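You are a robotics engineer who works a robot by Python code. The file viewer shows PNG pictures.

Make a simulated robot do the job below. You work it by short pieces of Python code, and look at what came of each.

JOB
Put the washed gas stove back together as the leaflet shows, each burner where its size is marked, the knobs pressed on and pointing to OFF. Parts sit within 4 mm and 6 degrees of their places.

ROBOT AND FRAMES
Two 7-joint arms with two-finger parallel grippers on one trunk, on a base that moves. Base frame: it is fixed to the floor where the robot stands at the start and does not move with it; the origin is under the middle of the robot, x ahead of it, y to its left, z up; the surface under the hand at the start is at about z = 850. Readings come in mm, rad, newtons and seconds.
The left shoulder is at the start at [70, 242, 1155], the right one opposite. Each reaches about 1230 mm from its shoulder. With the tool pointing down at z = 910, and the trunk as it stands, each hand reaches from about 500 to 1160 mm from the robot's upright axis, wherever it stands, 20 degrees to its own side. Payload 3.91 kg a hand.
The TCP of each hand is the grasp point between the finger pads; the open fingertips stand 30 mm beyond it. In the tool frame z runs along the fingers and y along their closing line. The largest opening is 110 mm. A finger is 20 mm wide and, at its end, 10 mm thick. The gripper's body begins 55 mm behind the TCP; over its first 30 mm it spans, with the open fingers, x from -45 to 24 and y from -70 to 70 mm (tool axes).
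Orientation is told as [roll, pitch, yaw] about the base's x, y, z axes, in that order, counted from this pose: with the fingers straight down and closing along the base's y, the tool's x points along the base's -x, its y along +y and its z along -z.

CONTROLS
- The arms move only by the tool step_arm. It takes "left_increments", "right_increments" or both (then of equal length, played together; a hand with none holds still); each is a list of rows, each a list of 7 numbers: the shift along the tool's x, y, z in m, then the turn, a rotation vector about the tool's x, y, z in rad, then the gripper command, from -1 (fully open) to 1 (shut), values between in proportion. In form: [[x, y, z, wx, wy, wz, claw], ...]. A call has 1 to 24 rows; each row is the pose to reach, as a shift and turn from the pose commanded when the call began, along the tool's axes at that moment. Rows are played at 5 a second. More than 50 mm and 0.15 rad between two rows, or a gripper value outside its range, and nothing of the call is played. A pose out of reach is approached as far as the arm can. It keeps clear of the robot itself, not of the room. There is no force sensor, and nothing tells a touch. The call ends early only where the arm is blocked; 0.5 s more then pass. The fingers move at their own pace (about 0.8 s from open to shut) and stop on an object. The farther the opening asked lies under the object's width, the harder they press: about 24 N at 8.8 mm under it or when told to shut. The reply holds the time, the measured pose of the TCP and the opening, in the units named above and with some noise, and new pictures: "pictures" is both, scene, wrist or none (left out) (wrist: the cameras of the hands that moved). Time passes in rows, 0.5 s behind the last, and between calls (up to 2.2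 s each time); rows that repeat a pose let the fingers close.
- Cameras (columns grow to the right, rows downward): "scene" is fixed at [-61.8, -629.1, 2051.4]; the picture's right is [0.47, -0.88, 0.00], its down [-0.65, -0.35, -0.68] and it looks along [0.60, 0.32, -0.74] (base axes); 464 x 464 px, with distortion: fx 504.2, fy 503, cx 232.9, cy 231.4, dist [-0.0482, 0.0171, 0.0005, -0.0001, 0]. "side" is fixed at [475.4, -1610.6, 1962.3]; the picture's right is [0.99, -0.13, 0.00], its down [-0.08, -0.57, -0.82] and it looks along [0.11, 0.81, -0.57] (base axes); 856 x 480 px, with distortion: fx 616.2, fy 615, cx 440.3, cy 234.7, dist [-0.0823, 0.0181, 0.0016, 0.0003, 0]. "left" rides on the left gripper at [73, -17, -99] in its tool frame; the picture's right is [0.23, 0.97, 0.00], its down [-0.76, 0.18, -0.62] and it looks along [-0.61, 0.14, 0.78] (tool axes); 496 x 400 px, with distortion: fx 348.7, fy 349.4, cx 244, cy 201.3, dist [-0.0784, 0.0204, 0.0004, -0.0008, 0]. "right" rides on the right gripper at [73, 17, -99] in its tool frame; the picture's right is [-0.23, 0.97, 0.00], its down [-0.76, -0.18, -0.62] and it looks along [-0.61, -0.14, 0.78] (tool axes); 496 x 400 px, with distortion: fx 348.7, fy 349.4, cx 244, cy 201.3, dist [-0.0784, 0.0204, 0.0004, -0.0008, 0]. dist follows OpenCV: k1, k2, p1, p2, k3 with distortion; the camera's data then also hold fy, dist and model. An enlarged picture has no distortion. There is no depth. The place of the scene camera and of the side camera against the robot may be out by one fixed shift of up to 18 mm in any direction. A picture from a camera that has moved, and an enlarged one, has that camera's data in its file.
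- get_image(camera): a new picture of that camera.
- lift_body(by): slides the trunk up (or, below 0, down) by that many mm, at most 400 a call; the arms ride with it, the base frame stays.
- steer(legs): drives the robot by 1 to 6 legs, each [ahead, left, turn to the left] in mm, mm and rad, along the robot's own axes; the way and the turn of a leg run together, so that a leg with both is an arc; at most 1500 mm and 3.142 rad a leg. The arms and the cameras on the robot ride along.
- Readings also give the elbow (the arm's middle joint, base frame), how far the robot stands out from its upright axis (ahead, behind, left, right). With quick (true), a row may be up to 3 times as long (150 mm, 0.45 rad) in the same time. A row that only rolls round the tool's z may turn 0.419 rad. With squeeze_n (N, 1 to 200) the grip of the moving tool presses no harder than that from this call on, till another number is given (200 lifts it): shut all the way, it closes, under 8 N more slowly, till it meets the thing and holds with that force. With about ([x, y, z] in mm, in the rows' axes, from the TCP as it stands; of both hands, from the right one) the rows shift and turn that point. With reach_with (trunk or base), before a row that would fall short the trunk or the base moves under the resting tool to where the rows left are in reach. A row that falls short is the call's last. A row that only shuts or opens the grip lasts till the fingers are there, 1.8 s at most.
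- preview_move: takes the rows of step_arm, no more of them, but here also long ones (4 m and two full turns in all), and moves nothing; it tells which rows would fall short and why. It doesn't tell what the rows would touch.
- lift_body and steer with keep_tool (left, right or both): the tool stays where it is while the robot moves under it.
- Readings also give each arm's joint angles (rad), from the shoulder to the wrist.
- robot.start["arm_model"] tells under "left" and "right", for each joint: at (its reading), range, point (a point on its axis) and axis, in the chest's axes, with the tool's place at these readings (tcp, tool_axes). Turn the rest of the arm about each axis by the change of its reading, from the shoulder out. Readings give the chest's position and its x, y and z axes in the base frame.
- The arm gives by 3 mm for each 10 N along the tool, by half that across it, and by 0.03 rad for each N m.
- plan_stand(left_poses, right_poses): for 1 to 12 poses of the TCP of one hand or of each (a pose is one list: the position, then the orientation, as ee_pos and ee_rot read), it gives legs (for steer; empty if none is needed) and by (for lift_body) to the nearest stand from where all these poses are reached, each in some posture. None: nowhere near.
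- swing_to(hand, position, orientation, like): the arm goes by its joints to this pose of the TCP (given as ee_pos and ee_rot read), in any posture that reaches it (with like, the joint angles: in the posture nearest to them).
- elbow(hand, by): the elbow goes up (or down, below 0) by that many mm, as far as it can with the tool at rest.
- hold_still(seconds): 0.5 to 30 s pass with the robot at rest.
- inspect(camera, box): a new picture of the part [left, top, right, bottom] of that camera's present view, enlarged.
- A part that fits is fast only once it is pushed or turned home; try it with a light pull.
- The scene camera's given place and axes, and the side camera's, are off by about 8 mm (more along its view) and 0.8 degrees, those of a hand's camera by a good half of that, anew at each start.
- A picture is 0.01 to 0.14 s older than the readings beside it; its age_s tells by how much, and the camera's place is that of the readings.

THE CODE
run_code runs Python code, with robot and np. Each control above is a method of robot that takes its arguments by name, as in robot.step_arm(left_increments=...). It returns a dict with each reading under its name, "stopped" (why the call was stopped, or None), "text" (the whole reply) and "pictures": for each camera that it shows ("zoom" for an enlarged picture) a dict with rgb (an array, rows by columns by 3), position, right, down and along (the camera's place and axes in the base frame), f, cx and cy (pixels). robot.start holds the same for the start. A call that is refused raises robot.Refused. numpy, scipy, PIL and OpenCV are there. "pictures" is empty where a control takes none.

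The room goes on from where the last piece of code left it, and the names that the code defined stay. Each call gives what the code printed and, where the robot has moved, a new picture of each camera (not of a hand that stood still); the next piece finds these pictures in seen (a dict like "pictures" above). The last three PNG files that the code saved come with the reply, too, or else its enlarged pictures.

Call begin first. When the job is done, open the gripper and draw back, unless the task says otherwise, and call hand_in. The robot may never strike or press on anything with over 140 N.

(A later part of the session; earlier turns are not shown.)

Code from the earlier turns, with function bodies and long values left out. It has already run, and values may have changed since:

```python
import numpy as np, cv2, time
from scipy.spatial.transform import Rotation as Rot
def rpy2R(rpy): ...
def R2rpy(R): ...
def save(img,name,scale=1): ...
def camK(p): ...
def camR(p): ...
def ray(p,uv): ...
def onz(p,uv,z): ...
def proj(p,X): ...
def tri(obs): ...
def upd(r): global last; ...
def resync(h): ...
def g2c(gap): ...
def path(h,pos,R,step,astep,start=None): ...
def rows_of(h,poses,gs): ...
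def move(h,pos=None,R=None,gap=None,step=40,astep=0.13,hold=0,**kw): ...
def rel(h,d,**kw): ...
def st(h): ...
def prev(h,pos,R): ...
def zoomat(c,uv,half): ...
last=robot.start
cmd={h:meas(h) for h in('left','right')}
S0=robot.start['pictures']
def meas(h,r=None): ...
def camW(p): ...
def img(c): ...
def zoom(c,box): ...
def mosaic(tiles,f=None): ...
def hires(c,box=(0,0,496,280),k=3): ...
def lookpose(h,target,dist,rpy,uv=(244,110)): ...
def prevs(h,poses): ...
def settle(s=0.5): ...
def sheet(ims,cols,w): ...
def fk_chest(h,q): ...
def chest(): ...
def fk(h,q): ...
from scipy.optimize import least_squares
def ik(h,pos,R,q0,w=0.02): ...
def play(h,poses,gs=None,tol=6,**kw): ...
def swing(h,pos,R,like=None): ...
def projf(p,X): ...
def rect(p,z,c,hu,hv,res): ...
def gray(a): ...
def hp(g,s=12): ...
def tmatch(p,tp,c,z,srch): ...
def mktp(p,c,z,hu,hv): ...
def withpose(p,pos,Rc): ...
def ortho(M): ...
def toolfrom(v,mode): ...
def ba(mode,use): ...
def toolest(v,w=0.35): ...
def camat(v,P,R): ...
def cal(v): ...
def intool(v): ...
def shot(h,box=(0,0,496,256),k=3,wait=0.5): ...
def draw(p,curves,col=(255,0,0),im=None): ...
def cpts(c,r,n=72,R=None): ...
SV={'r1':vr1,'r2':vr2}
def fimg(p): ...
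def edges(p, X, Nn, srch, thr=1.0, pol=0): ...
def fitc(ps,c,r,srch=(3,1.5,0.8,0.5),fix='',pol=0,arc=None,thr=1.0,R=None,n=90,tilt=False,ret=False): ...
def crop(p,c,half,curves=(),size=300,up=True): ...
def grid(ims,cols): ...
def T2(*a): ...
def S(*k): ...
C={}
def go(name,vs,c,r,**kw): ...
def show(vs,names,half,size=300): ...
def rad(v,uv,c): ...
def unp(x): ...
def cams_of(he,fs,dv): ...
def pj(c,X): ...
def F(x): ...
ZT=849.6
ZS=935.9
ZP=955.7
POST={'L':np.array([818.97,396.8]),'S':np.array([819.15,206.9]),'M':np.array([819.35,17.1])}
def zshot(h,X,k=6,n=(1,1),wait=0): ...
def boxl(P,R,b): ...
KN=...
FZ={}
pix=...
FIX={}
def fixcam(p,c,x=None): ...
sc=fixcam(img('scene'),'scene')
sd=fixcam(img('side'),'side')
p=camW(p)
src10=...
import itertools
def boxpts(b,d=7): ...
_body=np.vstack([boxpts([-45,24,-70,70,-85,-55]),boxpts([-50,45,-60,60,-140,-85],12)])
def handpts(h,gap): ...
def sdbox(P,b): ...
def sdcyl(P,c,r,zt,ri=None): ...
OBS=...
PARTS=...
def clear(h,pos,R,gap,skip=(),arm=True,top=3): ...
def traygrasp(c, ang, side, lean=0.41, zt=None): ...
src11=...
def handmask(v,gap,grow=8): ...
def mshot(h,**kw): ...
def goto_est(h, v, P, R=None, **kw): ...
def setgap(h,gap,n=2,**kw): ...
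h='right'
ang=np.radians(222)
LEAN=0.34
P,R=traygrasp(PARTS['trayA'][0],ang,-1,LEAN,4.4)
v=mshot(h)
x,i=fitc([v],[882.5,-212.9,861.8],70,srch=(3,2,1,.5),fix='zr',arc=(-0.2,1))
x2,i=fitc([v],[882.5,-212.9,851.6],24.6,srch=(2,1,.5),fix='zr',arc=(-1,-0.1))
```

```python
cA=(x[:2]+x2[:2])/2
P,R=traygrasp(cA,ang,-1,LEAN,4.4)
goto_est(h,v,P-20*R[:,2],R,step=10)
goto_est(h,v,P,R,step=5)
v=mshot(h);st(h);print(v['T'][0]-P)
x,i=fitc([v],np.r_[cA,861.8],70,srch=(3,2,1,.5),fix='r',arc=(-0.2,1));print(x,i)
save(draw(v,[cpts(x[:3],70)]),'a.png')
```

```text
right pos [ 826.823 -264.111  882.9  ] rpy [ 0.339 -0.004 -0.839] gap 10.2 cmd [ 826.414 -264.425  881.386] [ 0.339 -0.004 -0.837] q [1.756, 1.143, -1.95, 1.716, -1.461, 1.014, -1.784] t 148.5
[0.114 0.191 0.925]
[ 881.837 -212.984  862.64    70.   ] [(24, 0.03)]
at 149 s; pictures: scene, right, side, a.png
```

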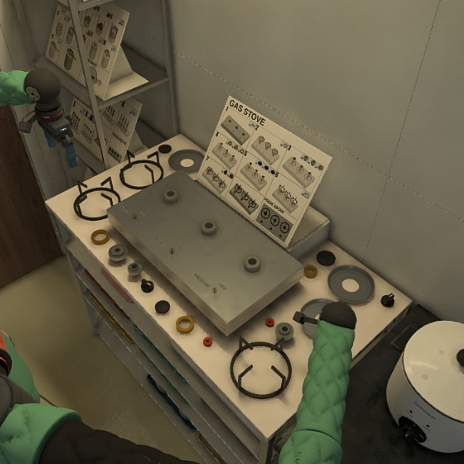

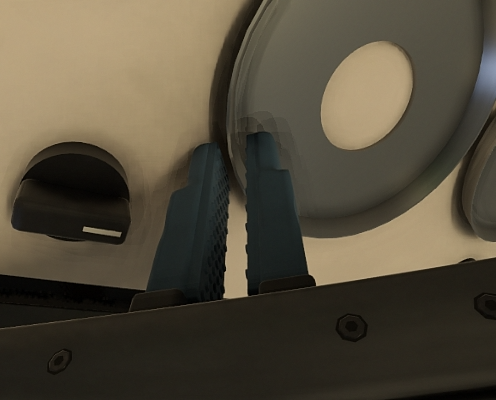

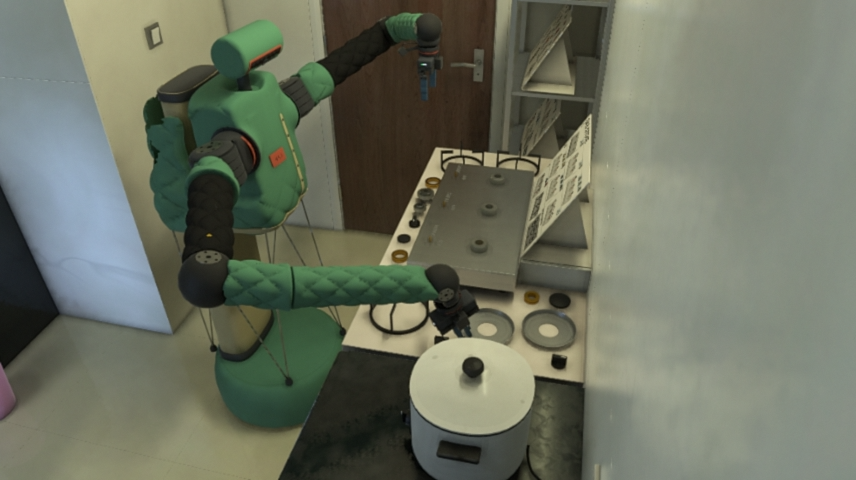

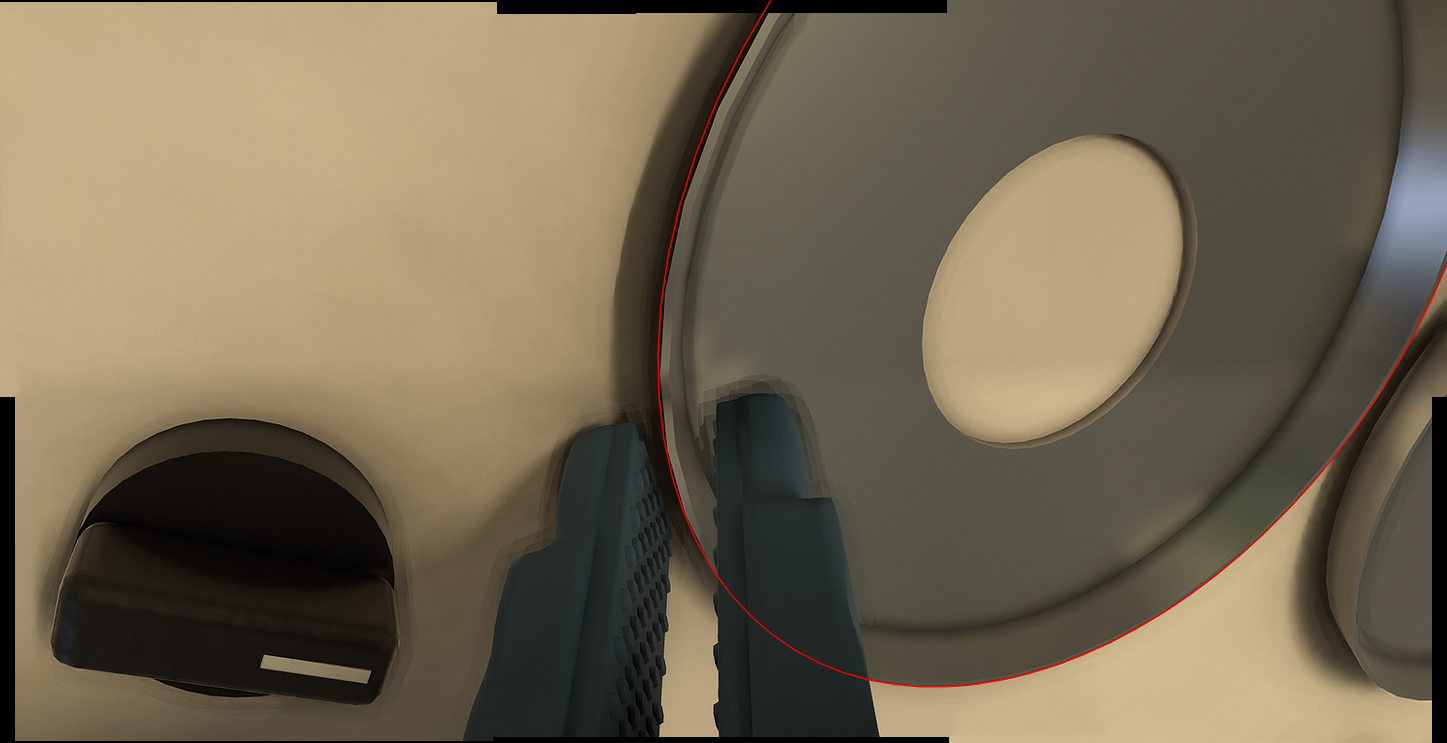

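```python
src12 = r'''
def fitm(p,c,ax,model,srch=(3,1.5,.8,.5),fix='',n=120,thr=1.0,prior=None):
    # model: list of (dz,r,arc,pol). returns centre, axis, info
    c=np.array(c,float);ax=np.array(ax,float);ax/=np.linalg.norm(ax)
    e1=np.cross([0,1,0],ax);e1/=np.linalg.norm(e1);B=np.c_[e1,np.cross(ax,e1),ax]
    x=np.r_[c,0,0];free=[i for i,k in enumerate('uvzab') if k not in fix]
    a=np.linspace(0,2*np.pi,n,endpoint=False);D0=np.c_[np.cos(a),np.sin(a),0*a]
    def mod(x):
        Rm=B@Rot.from_rotvec([x[3]/100,x[4]/100,0]).as_matrix();D=D0@Rm.T
        return [x[:3]+m[0]*Rm[:,2]+m[1]*D for m in model],D,Rm[:,2]
    for s in srch:
        Xs,D,A=mod(x);E=[]
        for X,m in zip(Xs,model):
            e,nn,ok,sc=edges(p,X,D,s,thr,m[3])
            if m[2] is not None:
                # wall facing: >0 where the outward normal looks away from the camera
                w=X-p['position'];w=w-np.outer(w@A,A);w/=np.linalg.norm(w,axis=1)[:,None];cs=(D*w).sum(1)
                ok&=(cs>=m[2][0])&(cs<=m[2][1])
            E.append((e,nn,ok,sc))
        def f(y,sep=False):
            z=x.copy();z[free]=y;Xs,_,_=mod(z)
            o=[((projf(p,X)-e)*nn).sum(1)[ok]/sc for X,(e,nn,ok,sc) in zip(Xs,E)]
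            return o if sep else np.concatenate(o)
        so=least_squares(f,x[free],loss='cauchy',f_scale=max(0.1,s*0.25));x[free]=so.x
    o=f(so.x,True);info=[(int((np.abs(k)<0.25).sum()),len(k),round(float(np.median(k)),2) if len(k) else 0) for k in o]
    Xs,D,A=mod(x)
    return x[:3],A,info,[np.vstack([X,X[:1]]) for X in Xs]
TRAY=[(12.2,69.85,(0.05,1),0),(2,24.55,None,0),(2,63.9,(0.3,1),0)]
def tiltdeg(a): return np.degrees(np.arccos(min(1,abs(a[2])))).round(1)
def bright(im,g=0.75): return (255*(im/255.)**g).astype(np.uint8)
'''
open('h12.py','w').write(src12); exec(src12)
c,A,i,cu=fitm(v,np.r_[cA,ZT],[0,0,1],TRAY);print('before',c,A,i)
setgap(h,0,3);st(h)
rel(h,[0,0,12],step=4);rel(h,[0,0,23],step=8)
v=mshot(h);st(h)
c,A,i,cu=fitm(v,np.r_[cA,ZT+35],[0,0,1],TRAY,srch=(8,5,3,1.5,.8,.5));print('after',c,A,tiltdeg(A),i)
save(draw(v,cu),'a.png')
```

```text
before [ 882.335 -213.483  850.267] [-0.006 -0.012  1.   ] [(22, 34, 0.12), (77, 120, 0.02), (39, 48, -0.06)]
right pos [ 826.889 -263.128  882.7  ] rpy [ 0.347 -0.005 -0.839] gap 1.8 cmd [ 826.414 -264.425  881.386] [ 0.339 -0.004 -0.837] q [1.754, 1.145, -1.95, 1.716, -1.461, 1.009, -1.787] t 149.5
right pos [ 826.704 -264.367  915.9  ] rpy [ 0.338 -0.004 -0.841] gap 1.7 cmd [ 826.414 -264.425  916.386] [ 0.339 -0.004 -0.837] q [1.82, 1.147, -1.962, 1.723, -1.431, 1.058, -1.784] t 152.0
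after [ 882.987 -217.49   878.278] [0.058 0.048 0.997] 4.3 [(37, 49, 0.04), (52, 120, 0.13), (28, 52, -0.2)]
at 152 s; pictures: scene, right, side, a.png
```

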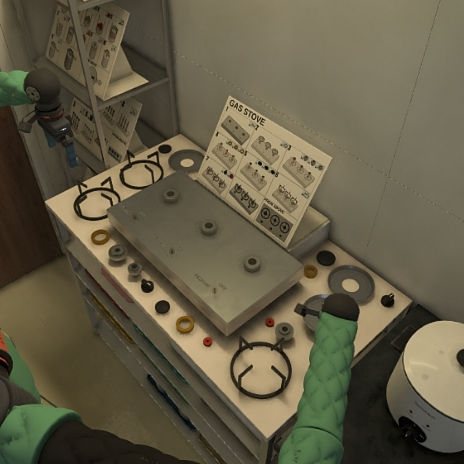

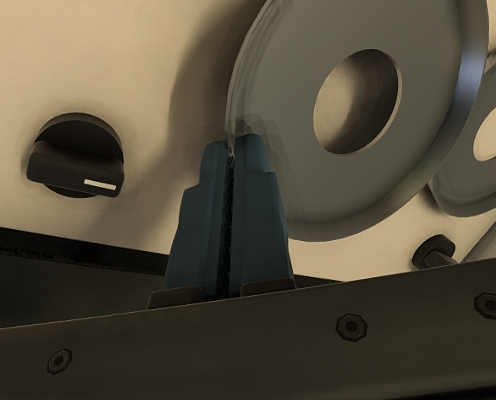

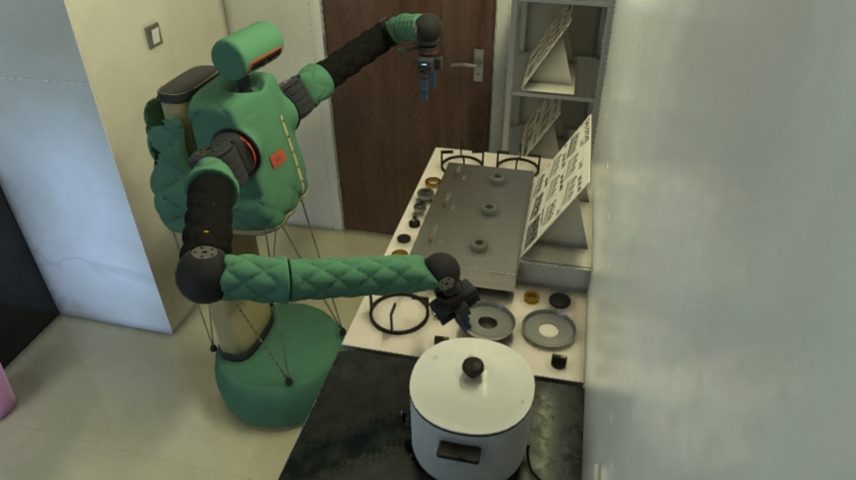

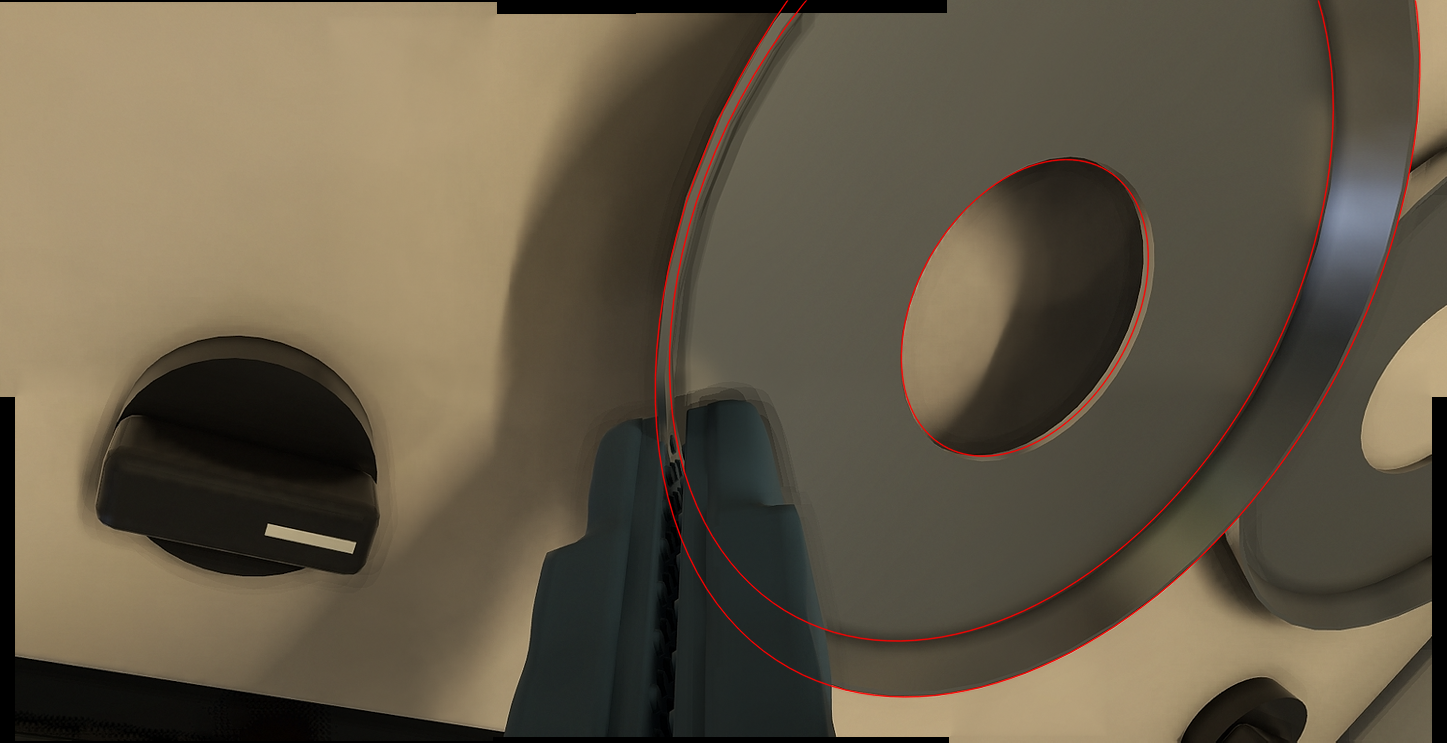

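```python
TRAY=[(12.2,69.85,(0.05,1),0),(2,24.55,(-1,-0.1),0),(2,24.55,(0.55,1),0),(0,24.55,(0.55,1),0),(2,63.75,(0.3,1),0)]
def inhand(v,c,A):
    P,R=v['T'];return R.T@(c-P),R.T@A
def held(v,H):
    P,R=v['T'];return P+R@H[0],R@H[1]
def level(R,a):
    A=R@a;ax=np.cross(A,[0,0,1]);s=np.linalg.norm(ax)
    return Rot.from_rotvec(ax/max(s,1e-9)*np.arcsin(s)).as_matrix()@R
def fit_tray(v,c,A):
    c,A,i,cu=fitm(v,c,A,[TRAY[0],TRAY[1],TRAY[4]],srch=(4,2,1,.5))
    return fitm(v,c,A,TRAY,srch=(.5,.35))
c,A,i,cu=fit_tray(v,c,A);print(c,A,tiltdeg(A),i);H=inhand(v,c,A);print(H)
Rl=level(cmd[h][1],H[1])
rel(h,[0,0,40],step=10)
move(h,cmd[h][0]+[0,0,80],Rl,step=15)
Pt=np.r_[POST['M'],ZP+35]-Rl@H[0];print(Pt,clear(h,Pt-[0,0,55],Rl,2))
move(h,[Pt[0],Pt[1],cmd[h][0][2]],Rl,step=20)
move(h,Pt-[0,0,25],step=8)
v=mshot(h);st(h)
c,A,i,cu=fit_tray(v,*held(v,H));print(c,A,tiltdeg(A),i);H=inhand(v,c,A);print(H)
save(bright(draw(v,cu+[cpts(np.r_[POST['M'],ZP],12.45),cpts(np.r_[POST['M'],ZP],22.1)])),'a.png')
```

```text
[ 882.22  -217.235  879.519] [0.059 0.037 0.998] 4.0 [(22, 42, 0.16), (40, 48, -0.04), (0, 44, -0.5), (22, 44, -0.25), (33, 51, -0.03)]
(array([-1.894, 55.86 , 58.186]), array([-0.016,  0.396, -0.918]))
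[ 762.543  -30.895 1021.988] ([(-1.1, 'fing', 'stove'), (53.4, 'body', 'stove'), (78.9, 'body', 'supA')], (array([ 1.85,  0.97, -1.91,  2.01, -1.61,  1.02, -1.26]), np.float64(0.0)))
right pos [762.313 -31.51  995.7  ] rpy [ 0.406 -0.018 -0.841] gap 1.7 cmd [762.543 -30.895 996.988] [ 0.407 -0.016 -0.837] q [1.915, 0.977, -1.922, 2.032, -1.576, 1.044, -1.253] t 160.3
[819.429  16.795 963.972] [0.003 0.009 1.   ] 0.5 [(27, 47, 0.15), (40, 49, -0.04), (0, 43, -0.71), (14, 36, 0.17), (35, 51, -0.12)]
(array([-2.161, 55.755, 58.992]), array([-0.012,  0.402, -0.916]))
at 160 s; pictures: scene, right, side, a.png
```

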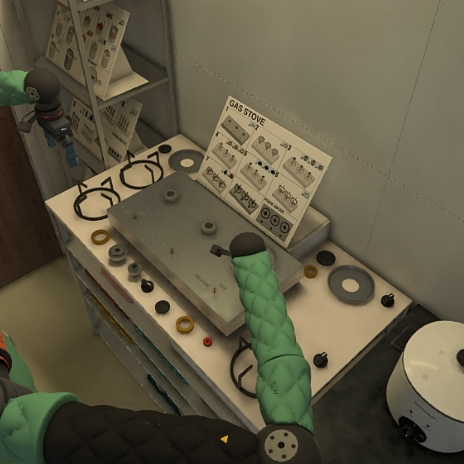

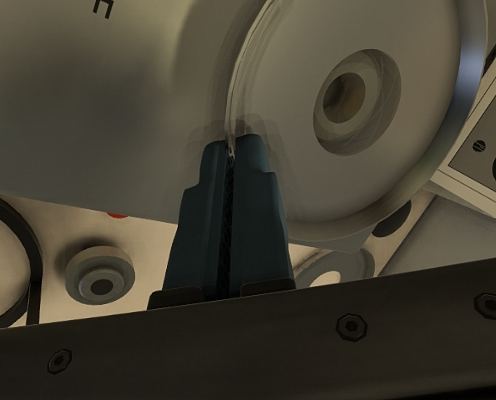

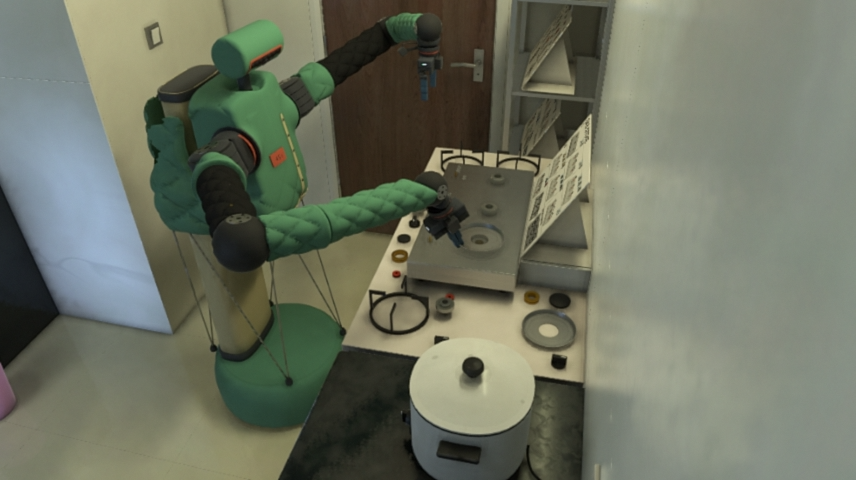

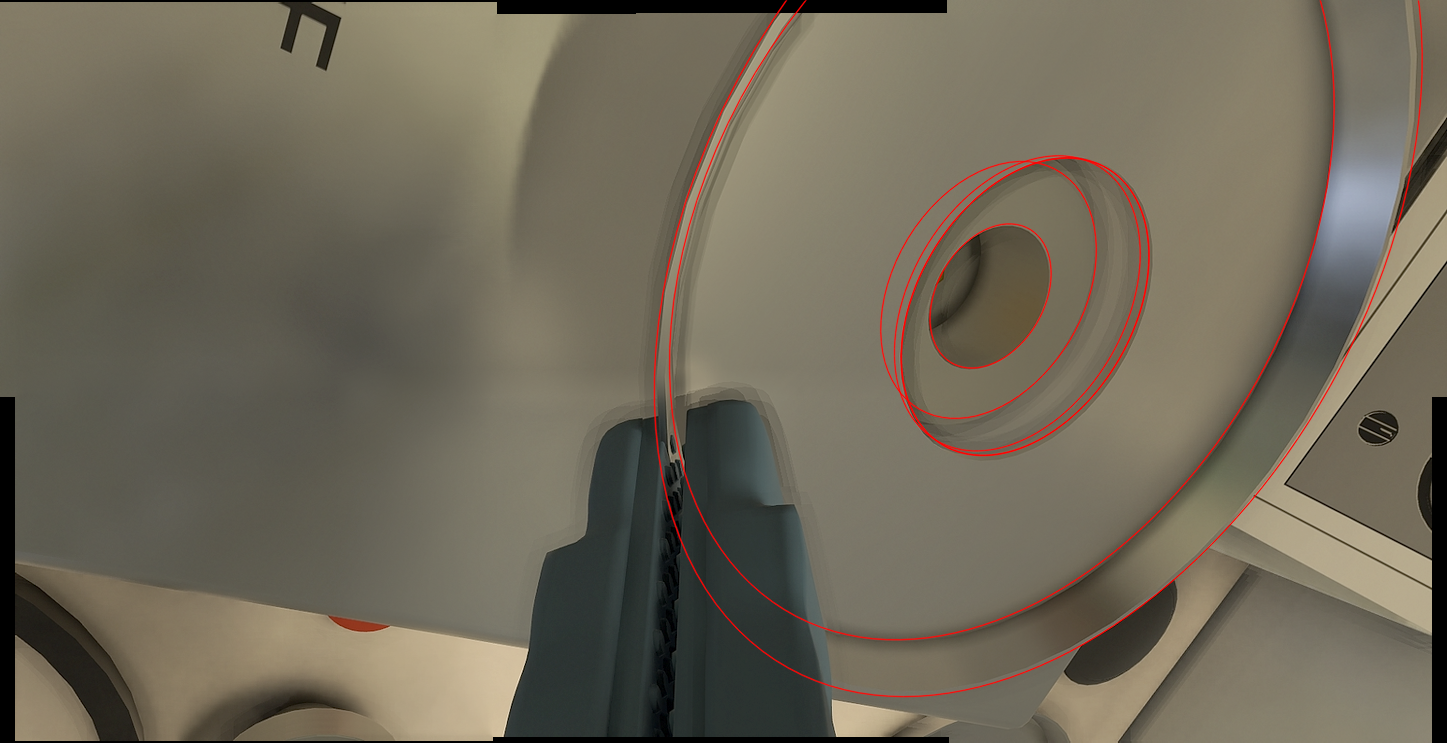

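```python
vz=zshot(h,c,6,(2,2))
cp,Ap,i,cu0=fitm(vz,np.r_[POST['M'],ZP],[0,0,1],[(0,12.42,None,0)],srch=(1,.5,.3),fix='ab');print('post',cp,i)
w=c-v['position'];w[2]=0;w/=np.linalg.norm(w)
c2,A2,i,cu2=fitm(vz,c+w*0.35,A,[(2,24.85,None,0)],srch=(.4,.3),fix='ab');print('hole r24.85',c2,i)
c3,A2,i,cu3=fitm(vz,c2+(c2-vz['position'])*(24.55/24.85-1),A,[(2,24.55,None,0)],srch=(.4,.3),fix='ab');print('hole r24.55',c3,i)
save(bright(draw(vz,cu0+cu3),0.6),'a.png')
```

```text
post [819.265  16.723 955.706] [(120, 120, 0.0)]
hole r24.85 [818.86   16.519 965.252] [(117, 120, -0.01)]
hole r24.55 [817.413  16.469 966.718] [(117, 120, -0.01)]
at 160 s; pictures: a.png
```

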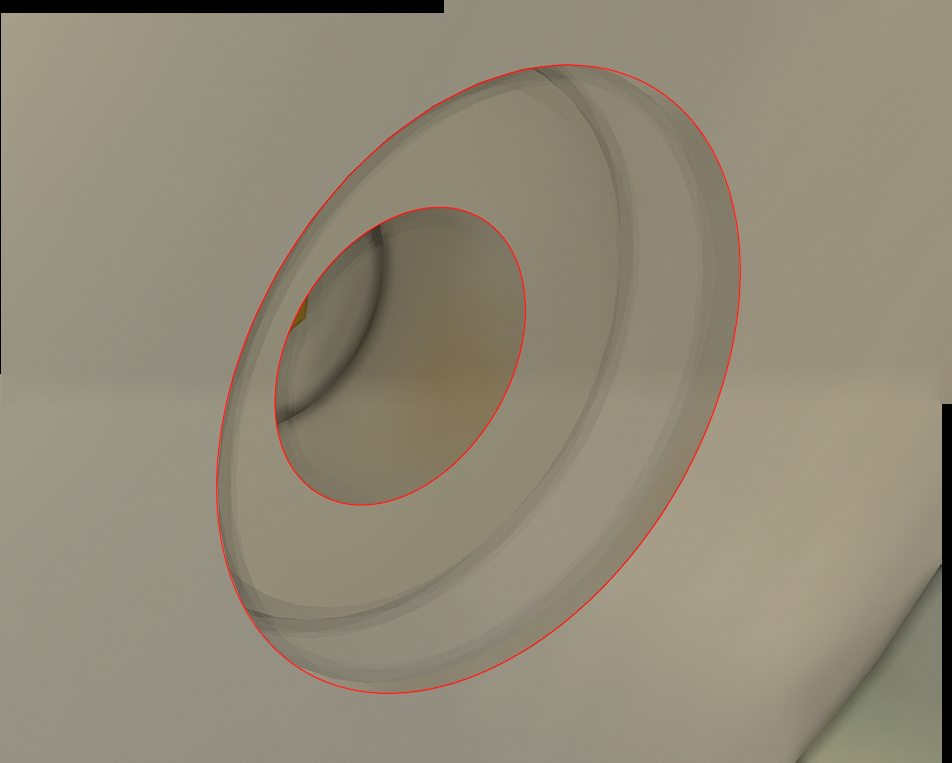

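```python
TRAY=[(12.2,69.85,(0.05,1),0),(2,24.92,(-1,-0.1),0),(2,24.92,(0.55,1),0),(0,24.92,(0.55,1),0),(2,63.8,(0.3,1),0)]
c,A,i,cu=fit_tray(v,c,A);print(c,A,i);H=inhand(v,c,A)
rel(h,[0,0.2,-16],step=2.5)
v=mshot(h);st(h)
c,A,i,cu=fit_tray(v,*held(v,H));print(c,A,tiltdeg(A),i);print(inhand(v,c,A),H)
save(bright(draw(v,cu+[cpts(np.r_[POST['M'],ZP],12.45)])),'a.png')
```

```text
[819.896  16.698 963.84 ] [0.005 0.008 1.   ] [(28, 49, 0.19), (49, 49, -0.02), (10, 45, -0.39), (19, 29, 0.01), (34, 52, -0.13)]
right pos [762.379 -30.527 981.   ] rpy [ 0.406 -0.018 -0.841] gap 1.7 cmd [762.543 -30.695 980.988] [ 0.407 -0.016 -0.837] q [1.892, 0.976, -1.927, 2.033, -1.6, 1.028, -1.244] t 162.5
[821.321  18.119 947.799] [-0.007  0.022  1.   ] 1.3 [(19, 50, 0.3), (34, 49, -0.0), (6, 11, -0.25), (1, 6, -0.47), (41, 52, -0.07)]
(array([-3.165, 56.501, 60.74 ]), array([ 0.004,  0.404, -0.915])) (array([-2.544, 55.961, 59.232]), array([-0.014,  0.403, -0.915]))
at 163 s; pictures: scene, right, side, a.png
```

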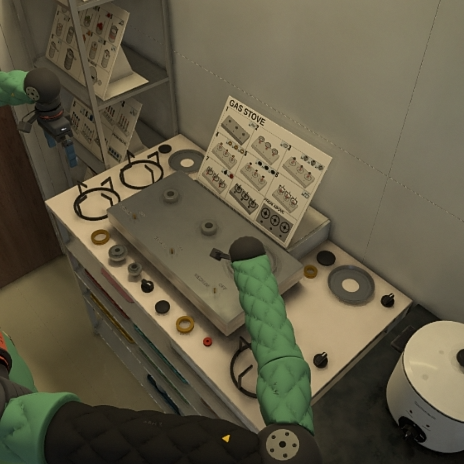

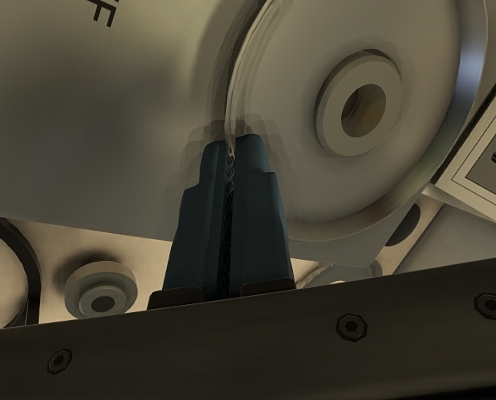

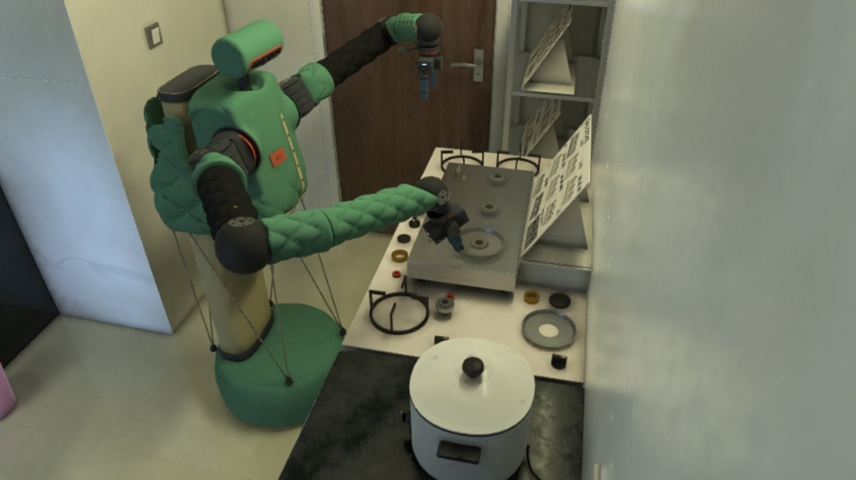

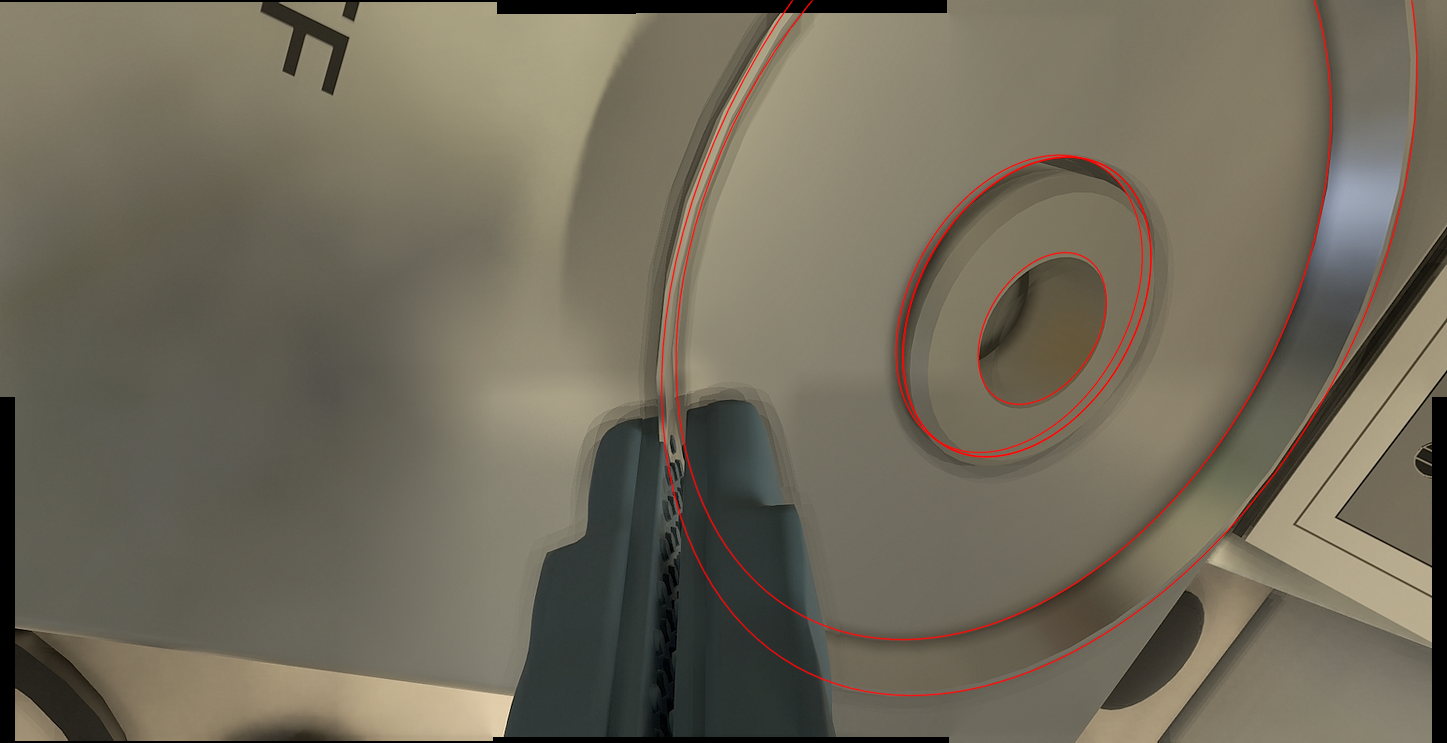

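```python
rel(h,[0,-0.3,-11],step=2.5);st(h)
setgap(h,9,3)
move(h,cmd[h][0]-25*cmd[h][1][:,2],step=6)
rel(h,[0,0,40],step=15)
v=mshot(h);st(h)
c,A,i,cu=fit_tray(v,np.r_[POST['M'],ZS],[0,0,1]);print(c,A,tiltdeg(A),i)
save(bright(draw(v,cu)),'a.png')
PARTS['trayA']=(tuple(POST['M']),70,948);PARTS['postM']=(tuple(POST['M']),24,956);PARTS['postS']=(tuple(POST['S']),24,956);PARTS['postL']=(tuple(POST['L']),24,956)
```

```text
right pos [763.778 -29.695 970.   ] rpy [ 0.404 -0.019 -0.842] gap 1.7 cmd [762.543 -30.995 969.988] [ 0.407 -0.016 -0.837] q [1.878, 0.976, -1.93, 2.032, -1.614, 1.016, -1.243] t 163.8
right pos [ 753.141  -36.998 1032.3  ] rpy [ 0.404 -0.017 -0.842] gap 9.3 cmd [ 754.954  -37.356 1032.943] [ 0.407 -0.016 -0.837] q [1.96, 0.995, -1.894, 2.039, -1.52, 1.096, -1.272] t 167.7
[819.951  16.556 935.481] [-0.001 -0.     1.   ] 0.1 [(43, 43, 0.01), (41, 49, -0.01), (3, 19, -0.3), (2, 10, -0.33), (29, 41, -0.01)]
at 168 s; pictures: scene, right, side, a.png
```

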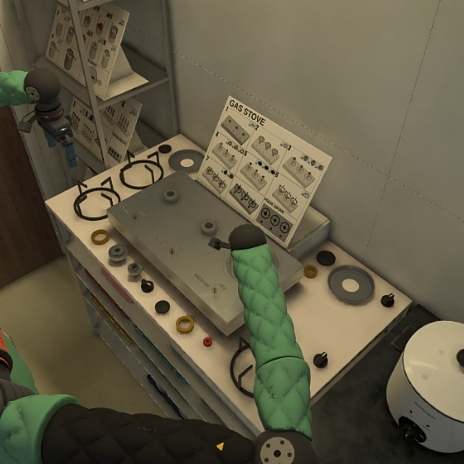

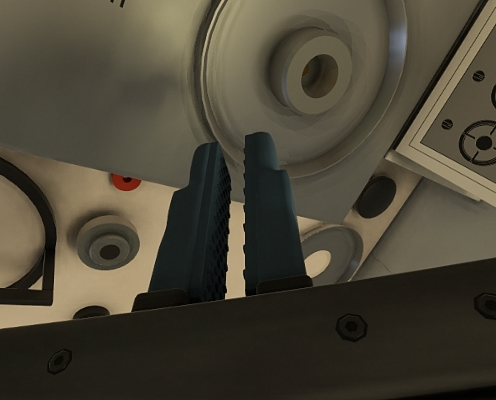

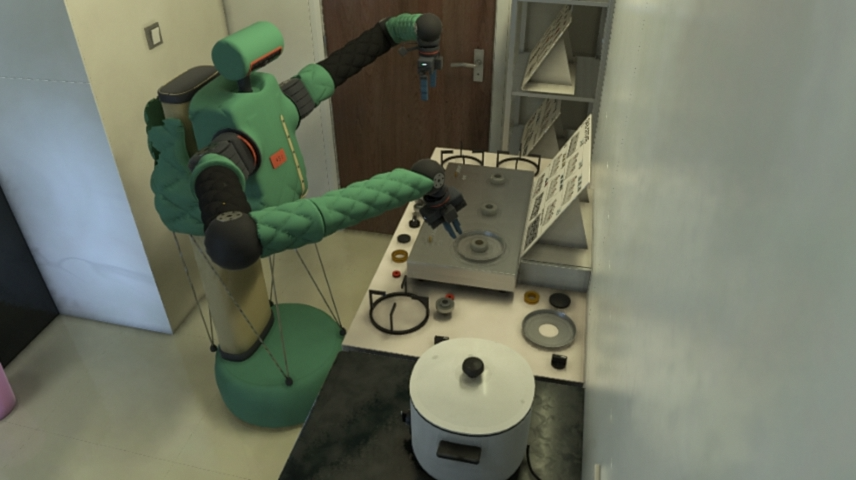

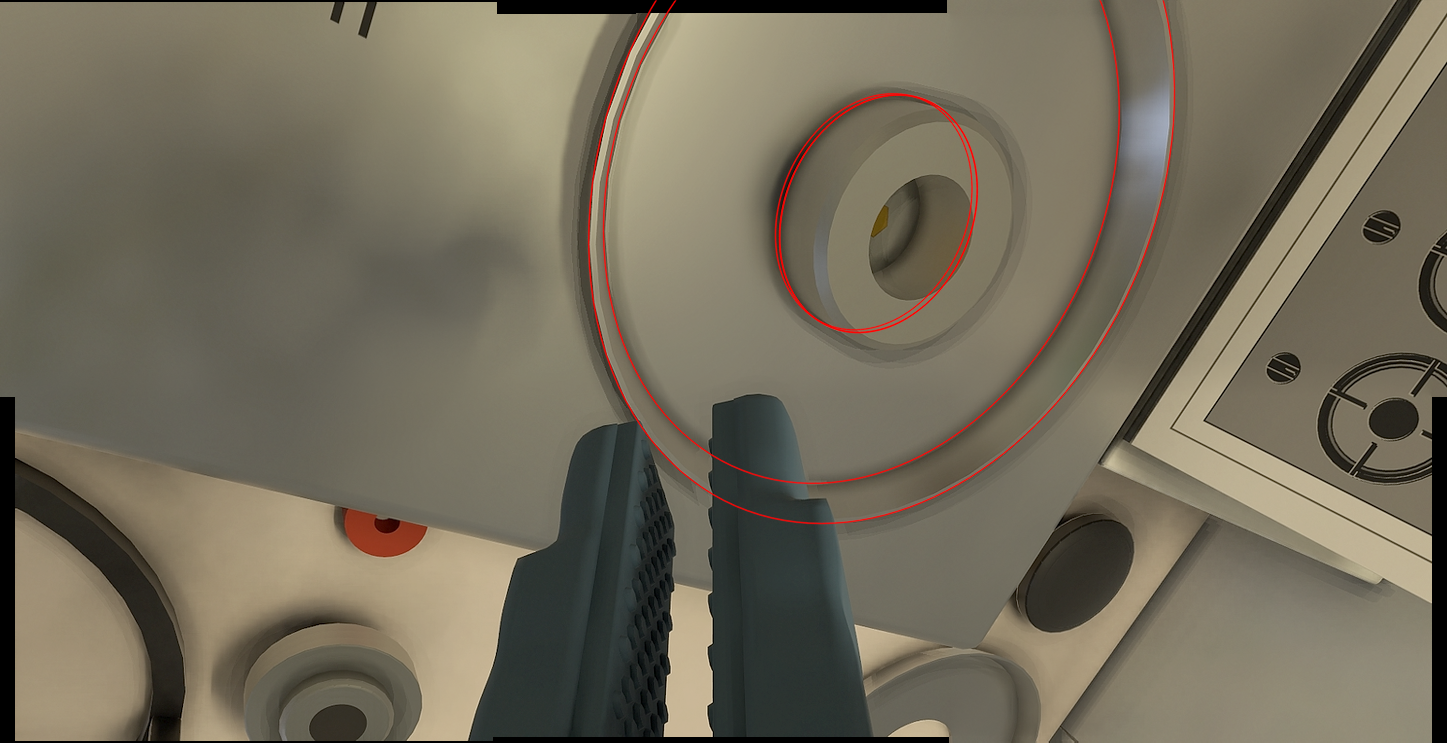

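```python
print(onz(v,(338,724),888.8),C['dotM'])
move(h,[760,-120,1120],[0,0,-0.3],step=30)
move(h,[720,-170,1100],[0,0,0],step=30,gap=110)
v=mshot(h);save(v['rgb'],'a.png');SV['r11']=v
a=S0['side']['rgb'];b=img('side')['rgb']
save(np.hstack([a[130:400,330:620],b[130:400,330:620]]),'b.png',2.4)
```

```text
[ 761.567 -172.674  888.8  ] [ 767.535 -202.098  888.345    7.947]
at 171 s; pictures: scene, right, side, a.png, b.png
```

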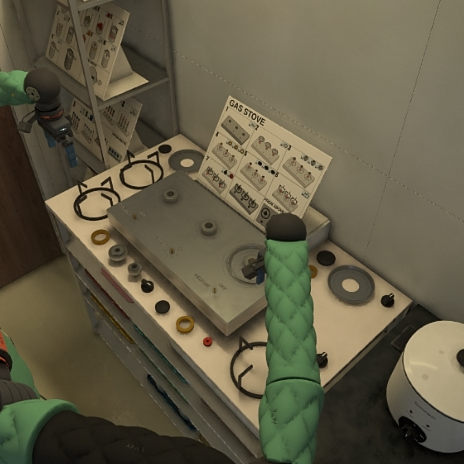

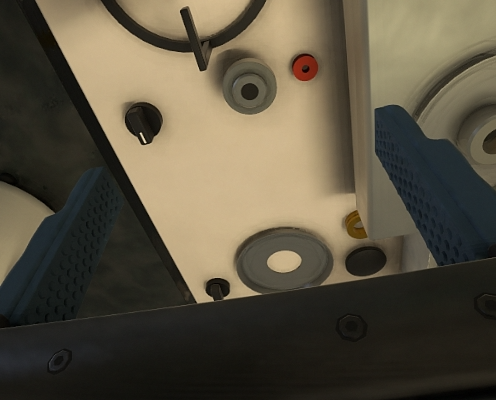

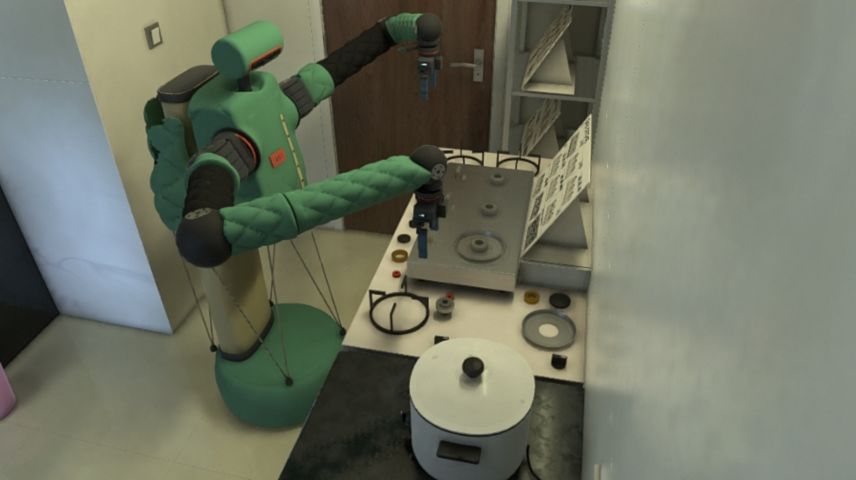

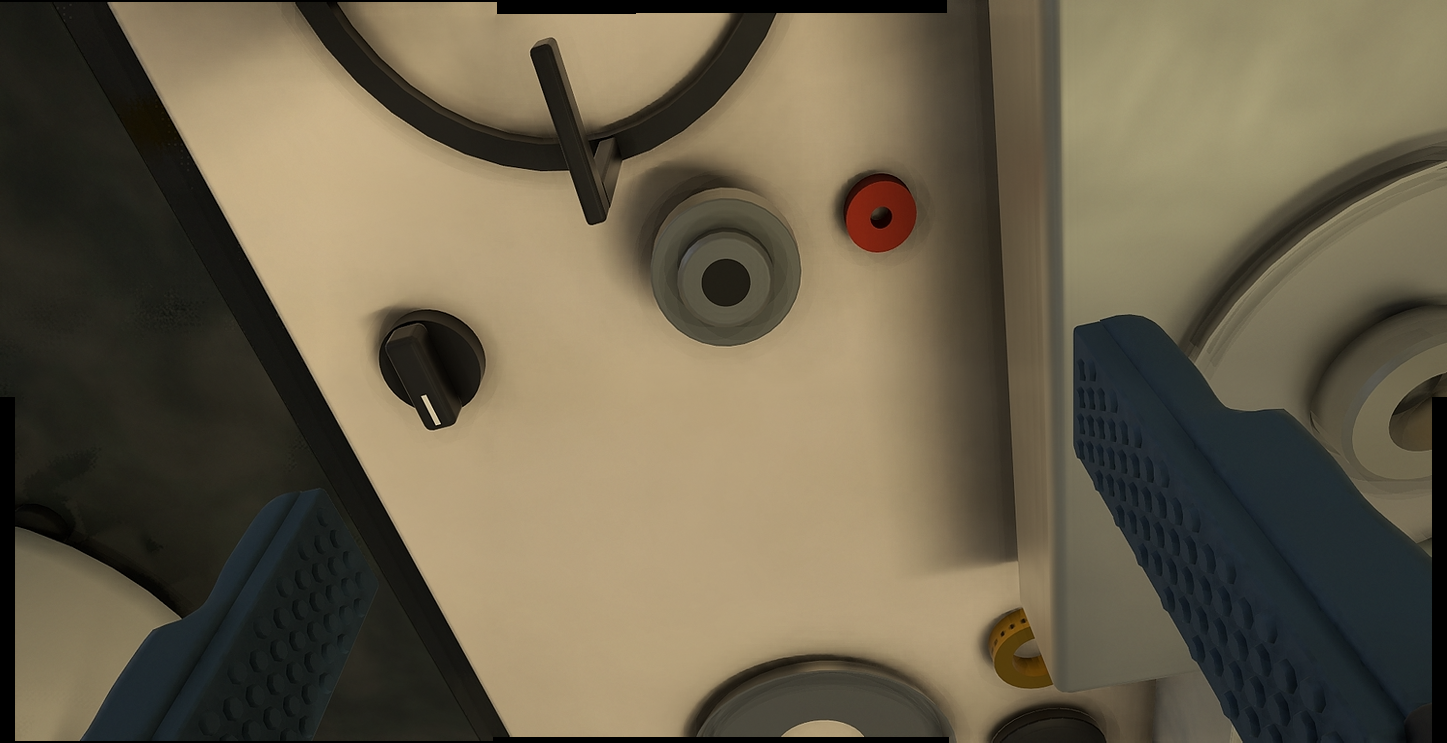

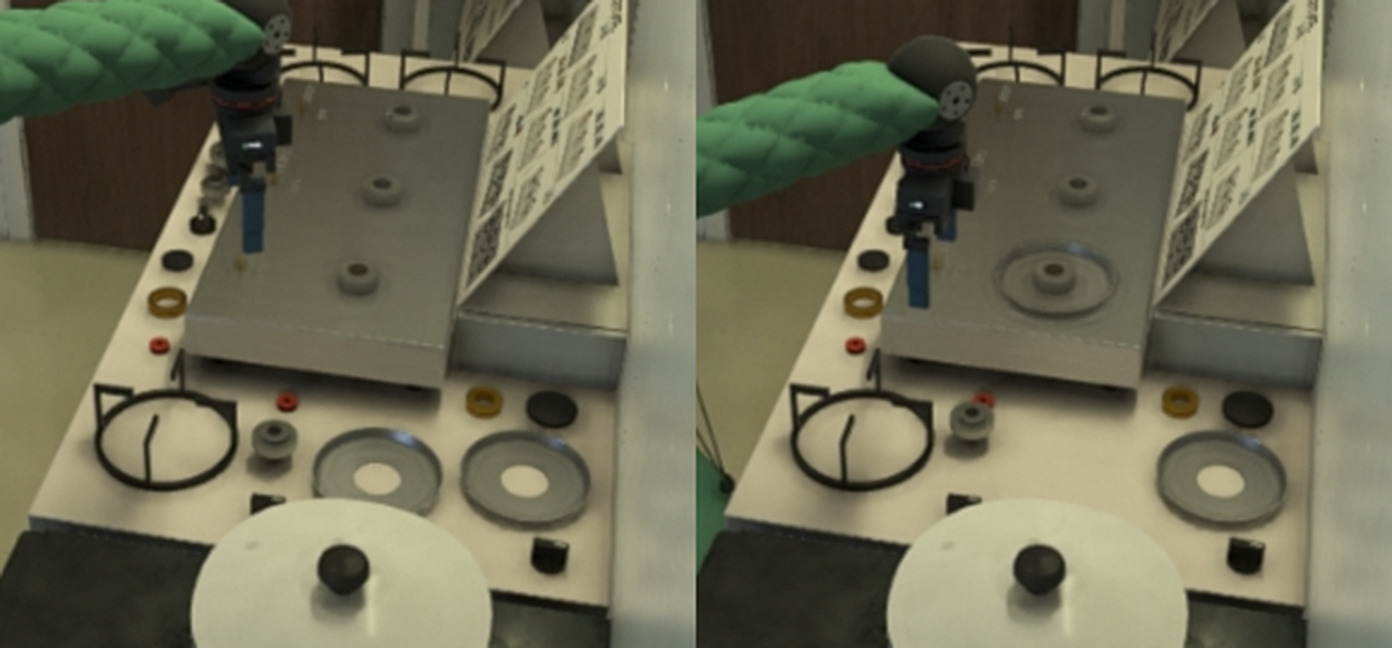

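```python
x,i=fitc([v],[761.6,-172.7,888.8],7.94,fix='zr');print(x,i);PARTS['bodyM']=(tuple(x[:2]),25,889)
def tray_hover(h,nm,ang,side,lean=0.36):
    P,R=traygrasp(PARTS[nm][0],ang,side,lean,4.6);print(P,R2rpy(R),clear(h,P,R,10,skip=(nm,)))
    move(h,P+[0,0,130],R,gap=10,step=25)
    move(h,P-25*R[:,2],R,step=15)
    v=mshot(h);st(h)
    c,A,i,cu=fitm(v,np.r_[PARTS[nm][0],ZT],[0,0,1],[TRAY[0],TRAY[1],TRAY[4]],srch=(4,2,1,.5),fix='ab');print(c,i)
    save(bright(draw(v,cu)),'a.png');return v,c
def tray_grab(h,v,c,ang,side,lean=0.36):
    P,R=traygrasp(c[:2],ang,side,lean,4.6+(c[2]-ZT)*0.5)
    goto_est(h,v,P-18*R[:,2],R,step=8);goto_est(h,v,P,R,step=5)
    v=mshot(h);st(h)
    c2,A,i,cu=fitm(v,c,[0,0,1],[TRAY[0],TRAY[1],TRAY[4]],srch=(4,2,1,.5),fix='ab');print('down',c2,i,v['T'][0]-P)
    assert np.linalg.norm(c2-c)<2.5 and i[1][0]>25
    setgap(h,0,3);st(h)
    rel(h,[0,0,12],step=4);rel(h,[0,0,23],step=8)
    v=mshot(h)
    c,A,i,cu=fitm(v,c2+[0,0,31],[0,0,1],[TRAY[0],TRAY[1],TRAY[4]],srch=(8,5,3));c,A,i,cu=fit_tray(v,c,A);print('held',c,A,tiltdeg(A),i,last[h+'_finger_gap'])
    save(bright(draw(v,cu)),'a.png');return v,inhand(v,c,A)
ang=np.radians(208)
v,c=tray_hover('right','trayB',ang,-1)
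```

```text
[ 763.116 -172.752  888.8      7.94 ] [(90, 0.01)]
[ 970.394 -219.247  882.277] [ 0.36   0.    -1.082] ([(56.3, 'cam', 'stove'), (60.3, 'fore', 'handle'), (82.1, 'body', 'handle')], (array([ 1.68,  0.86, -1.91,  1.36, -1.43,  0.98, -1.6 ]), np.float64(0.0)))
right pos [ 963.069 -222.635  905.8  ] rpy [ 0.358  0.    -1.084] gap 10.0 cmd [ 962.618 -223.381  905.674] [ 0.36   0.    -1.082] q [1.745, 0.894, -1.944, 1.419, -1.428, 0.991, -1.576] t 176.1
[1037.6   -183.538  850.504] [(47, 47, 0.05), (45, 49, -0.02), (24, 46, -0.17)]
at 176 s; pictures: scene, right, side, a.png
```

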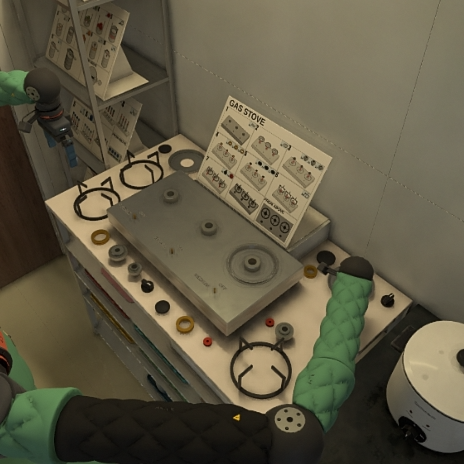

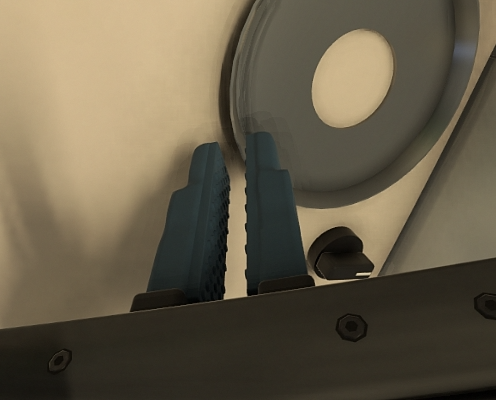

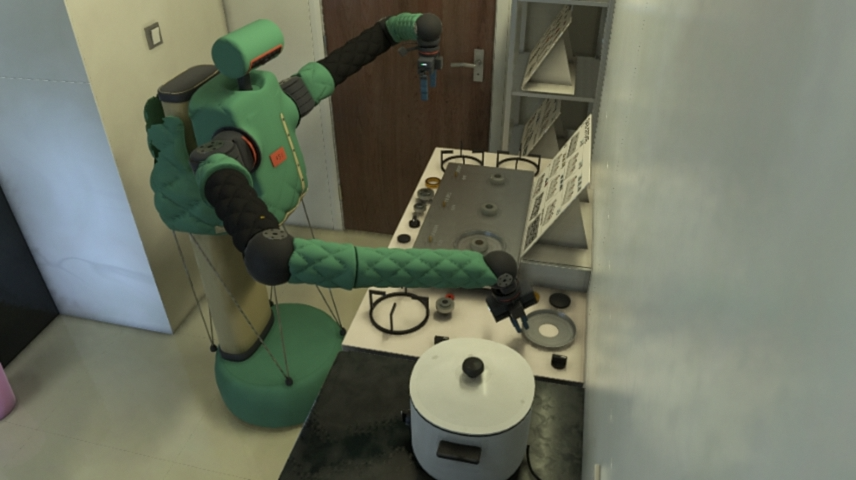

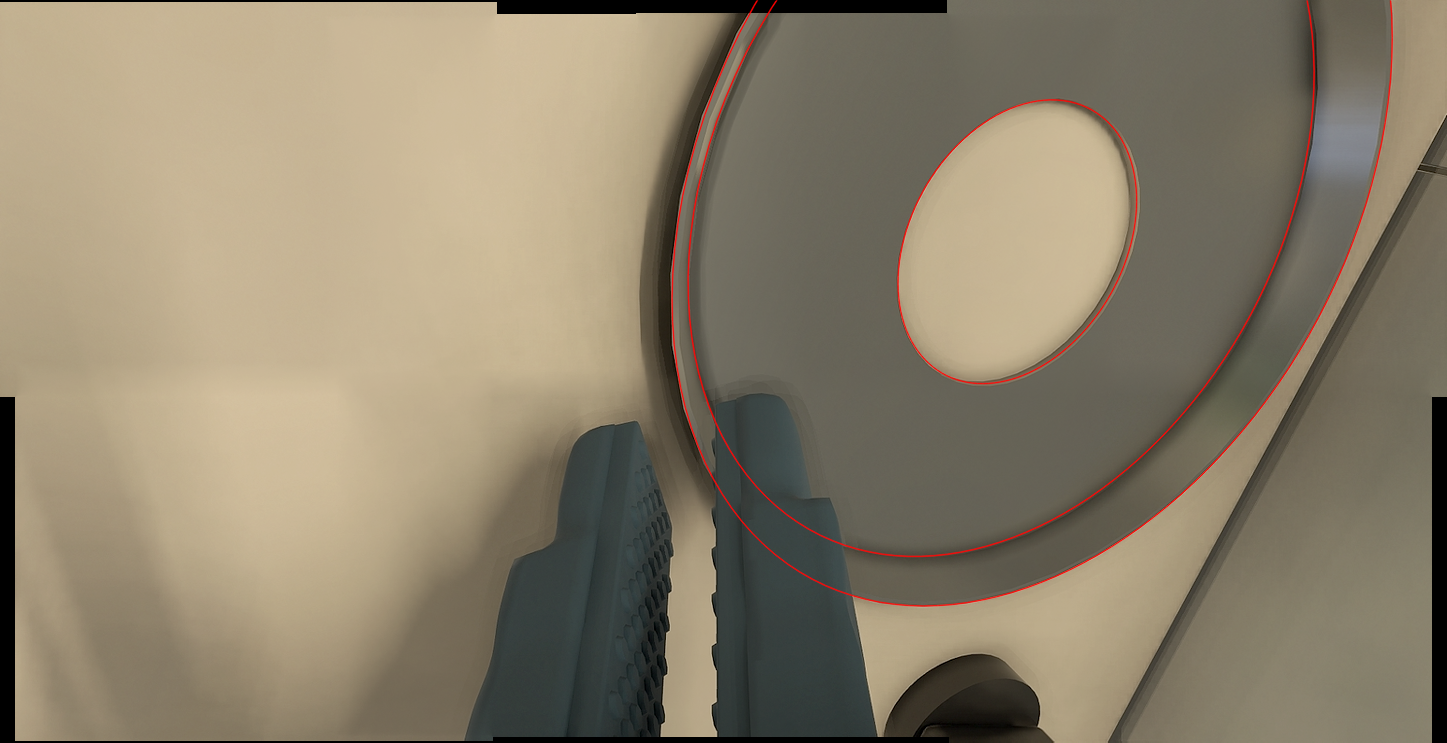

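```python
v,H=tray_grab('right',v,c,ang,-1);print(H)
```

```text
right pos [ 971.933 -220.668  882.6  ] rpy [ 0.354  0.001 -1.084] gap 10.3 cmd [ 970.033 -219.785  882.653] [ 0.362  0.    -1.08 ] q [1.712, 0.873, -1.941, 1.386, -1.429, 0.97, -1.585] t 178.5
down [1038.079 -183.95   849.573] [(35, 35, 0.11), (43, 48, -0.02), (17, 47, -0.34)] [ 1.631 -0.637  0.173]
right pos [ 971.651 -220.771  882.6  ] rpy [ 0.366  0.002 -1.081] gap 4.2 cmd [ 970.033 -219.785  882.653] [ 0.362  0.    -1.08 ] q [1.71, 0.878, -1.937, 1.391, -1.431, 0.96, -1.587] t 179.5
held [1035.6   -184.873  879.791] [0.054 0.021 0.998] 3.3 [(29, 47, 0.21), (48, 48, -0.03), (0, 44, -0.38), (42, 42, 0.03), (42, 50, -0.07)] 4.2
(array([ 0.447, 56.714, 60.511]), array([-0.004,  0.406, -0.914]))
at 182 s; pictures: scene, right, side, a.png
```

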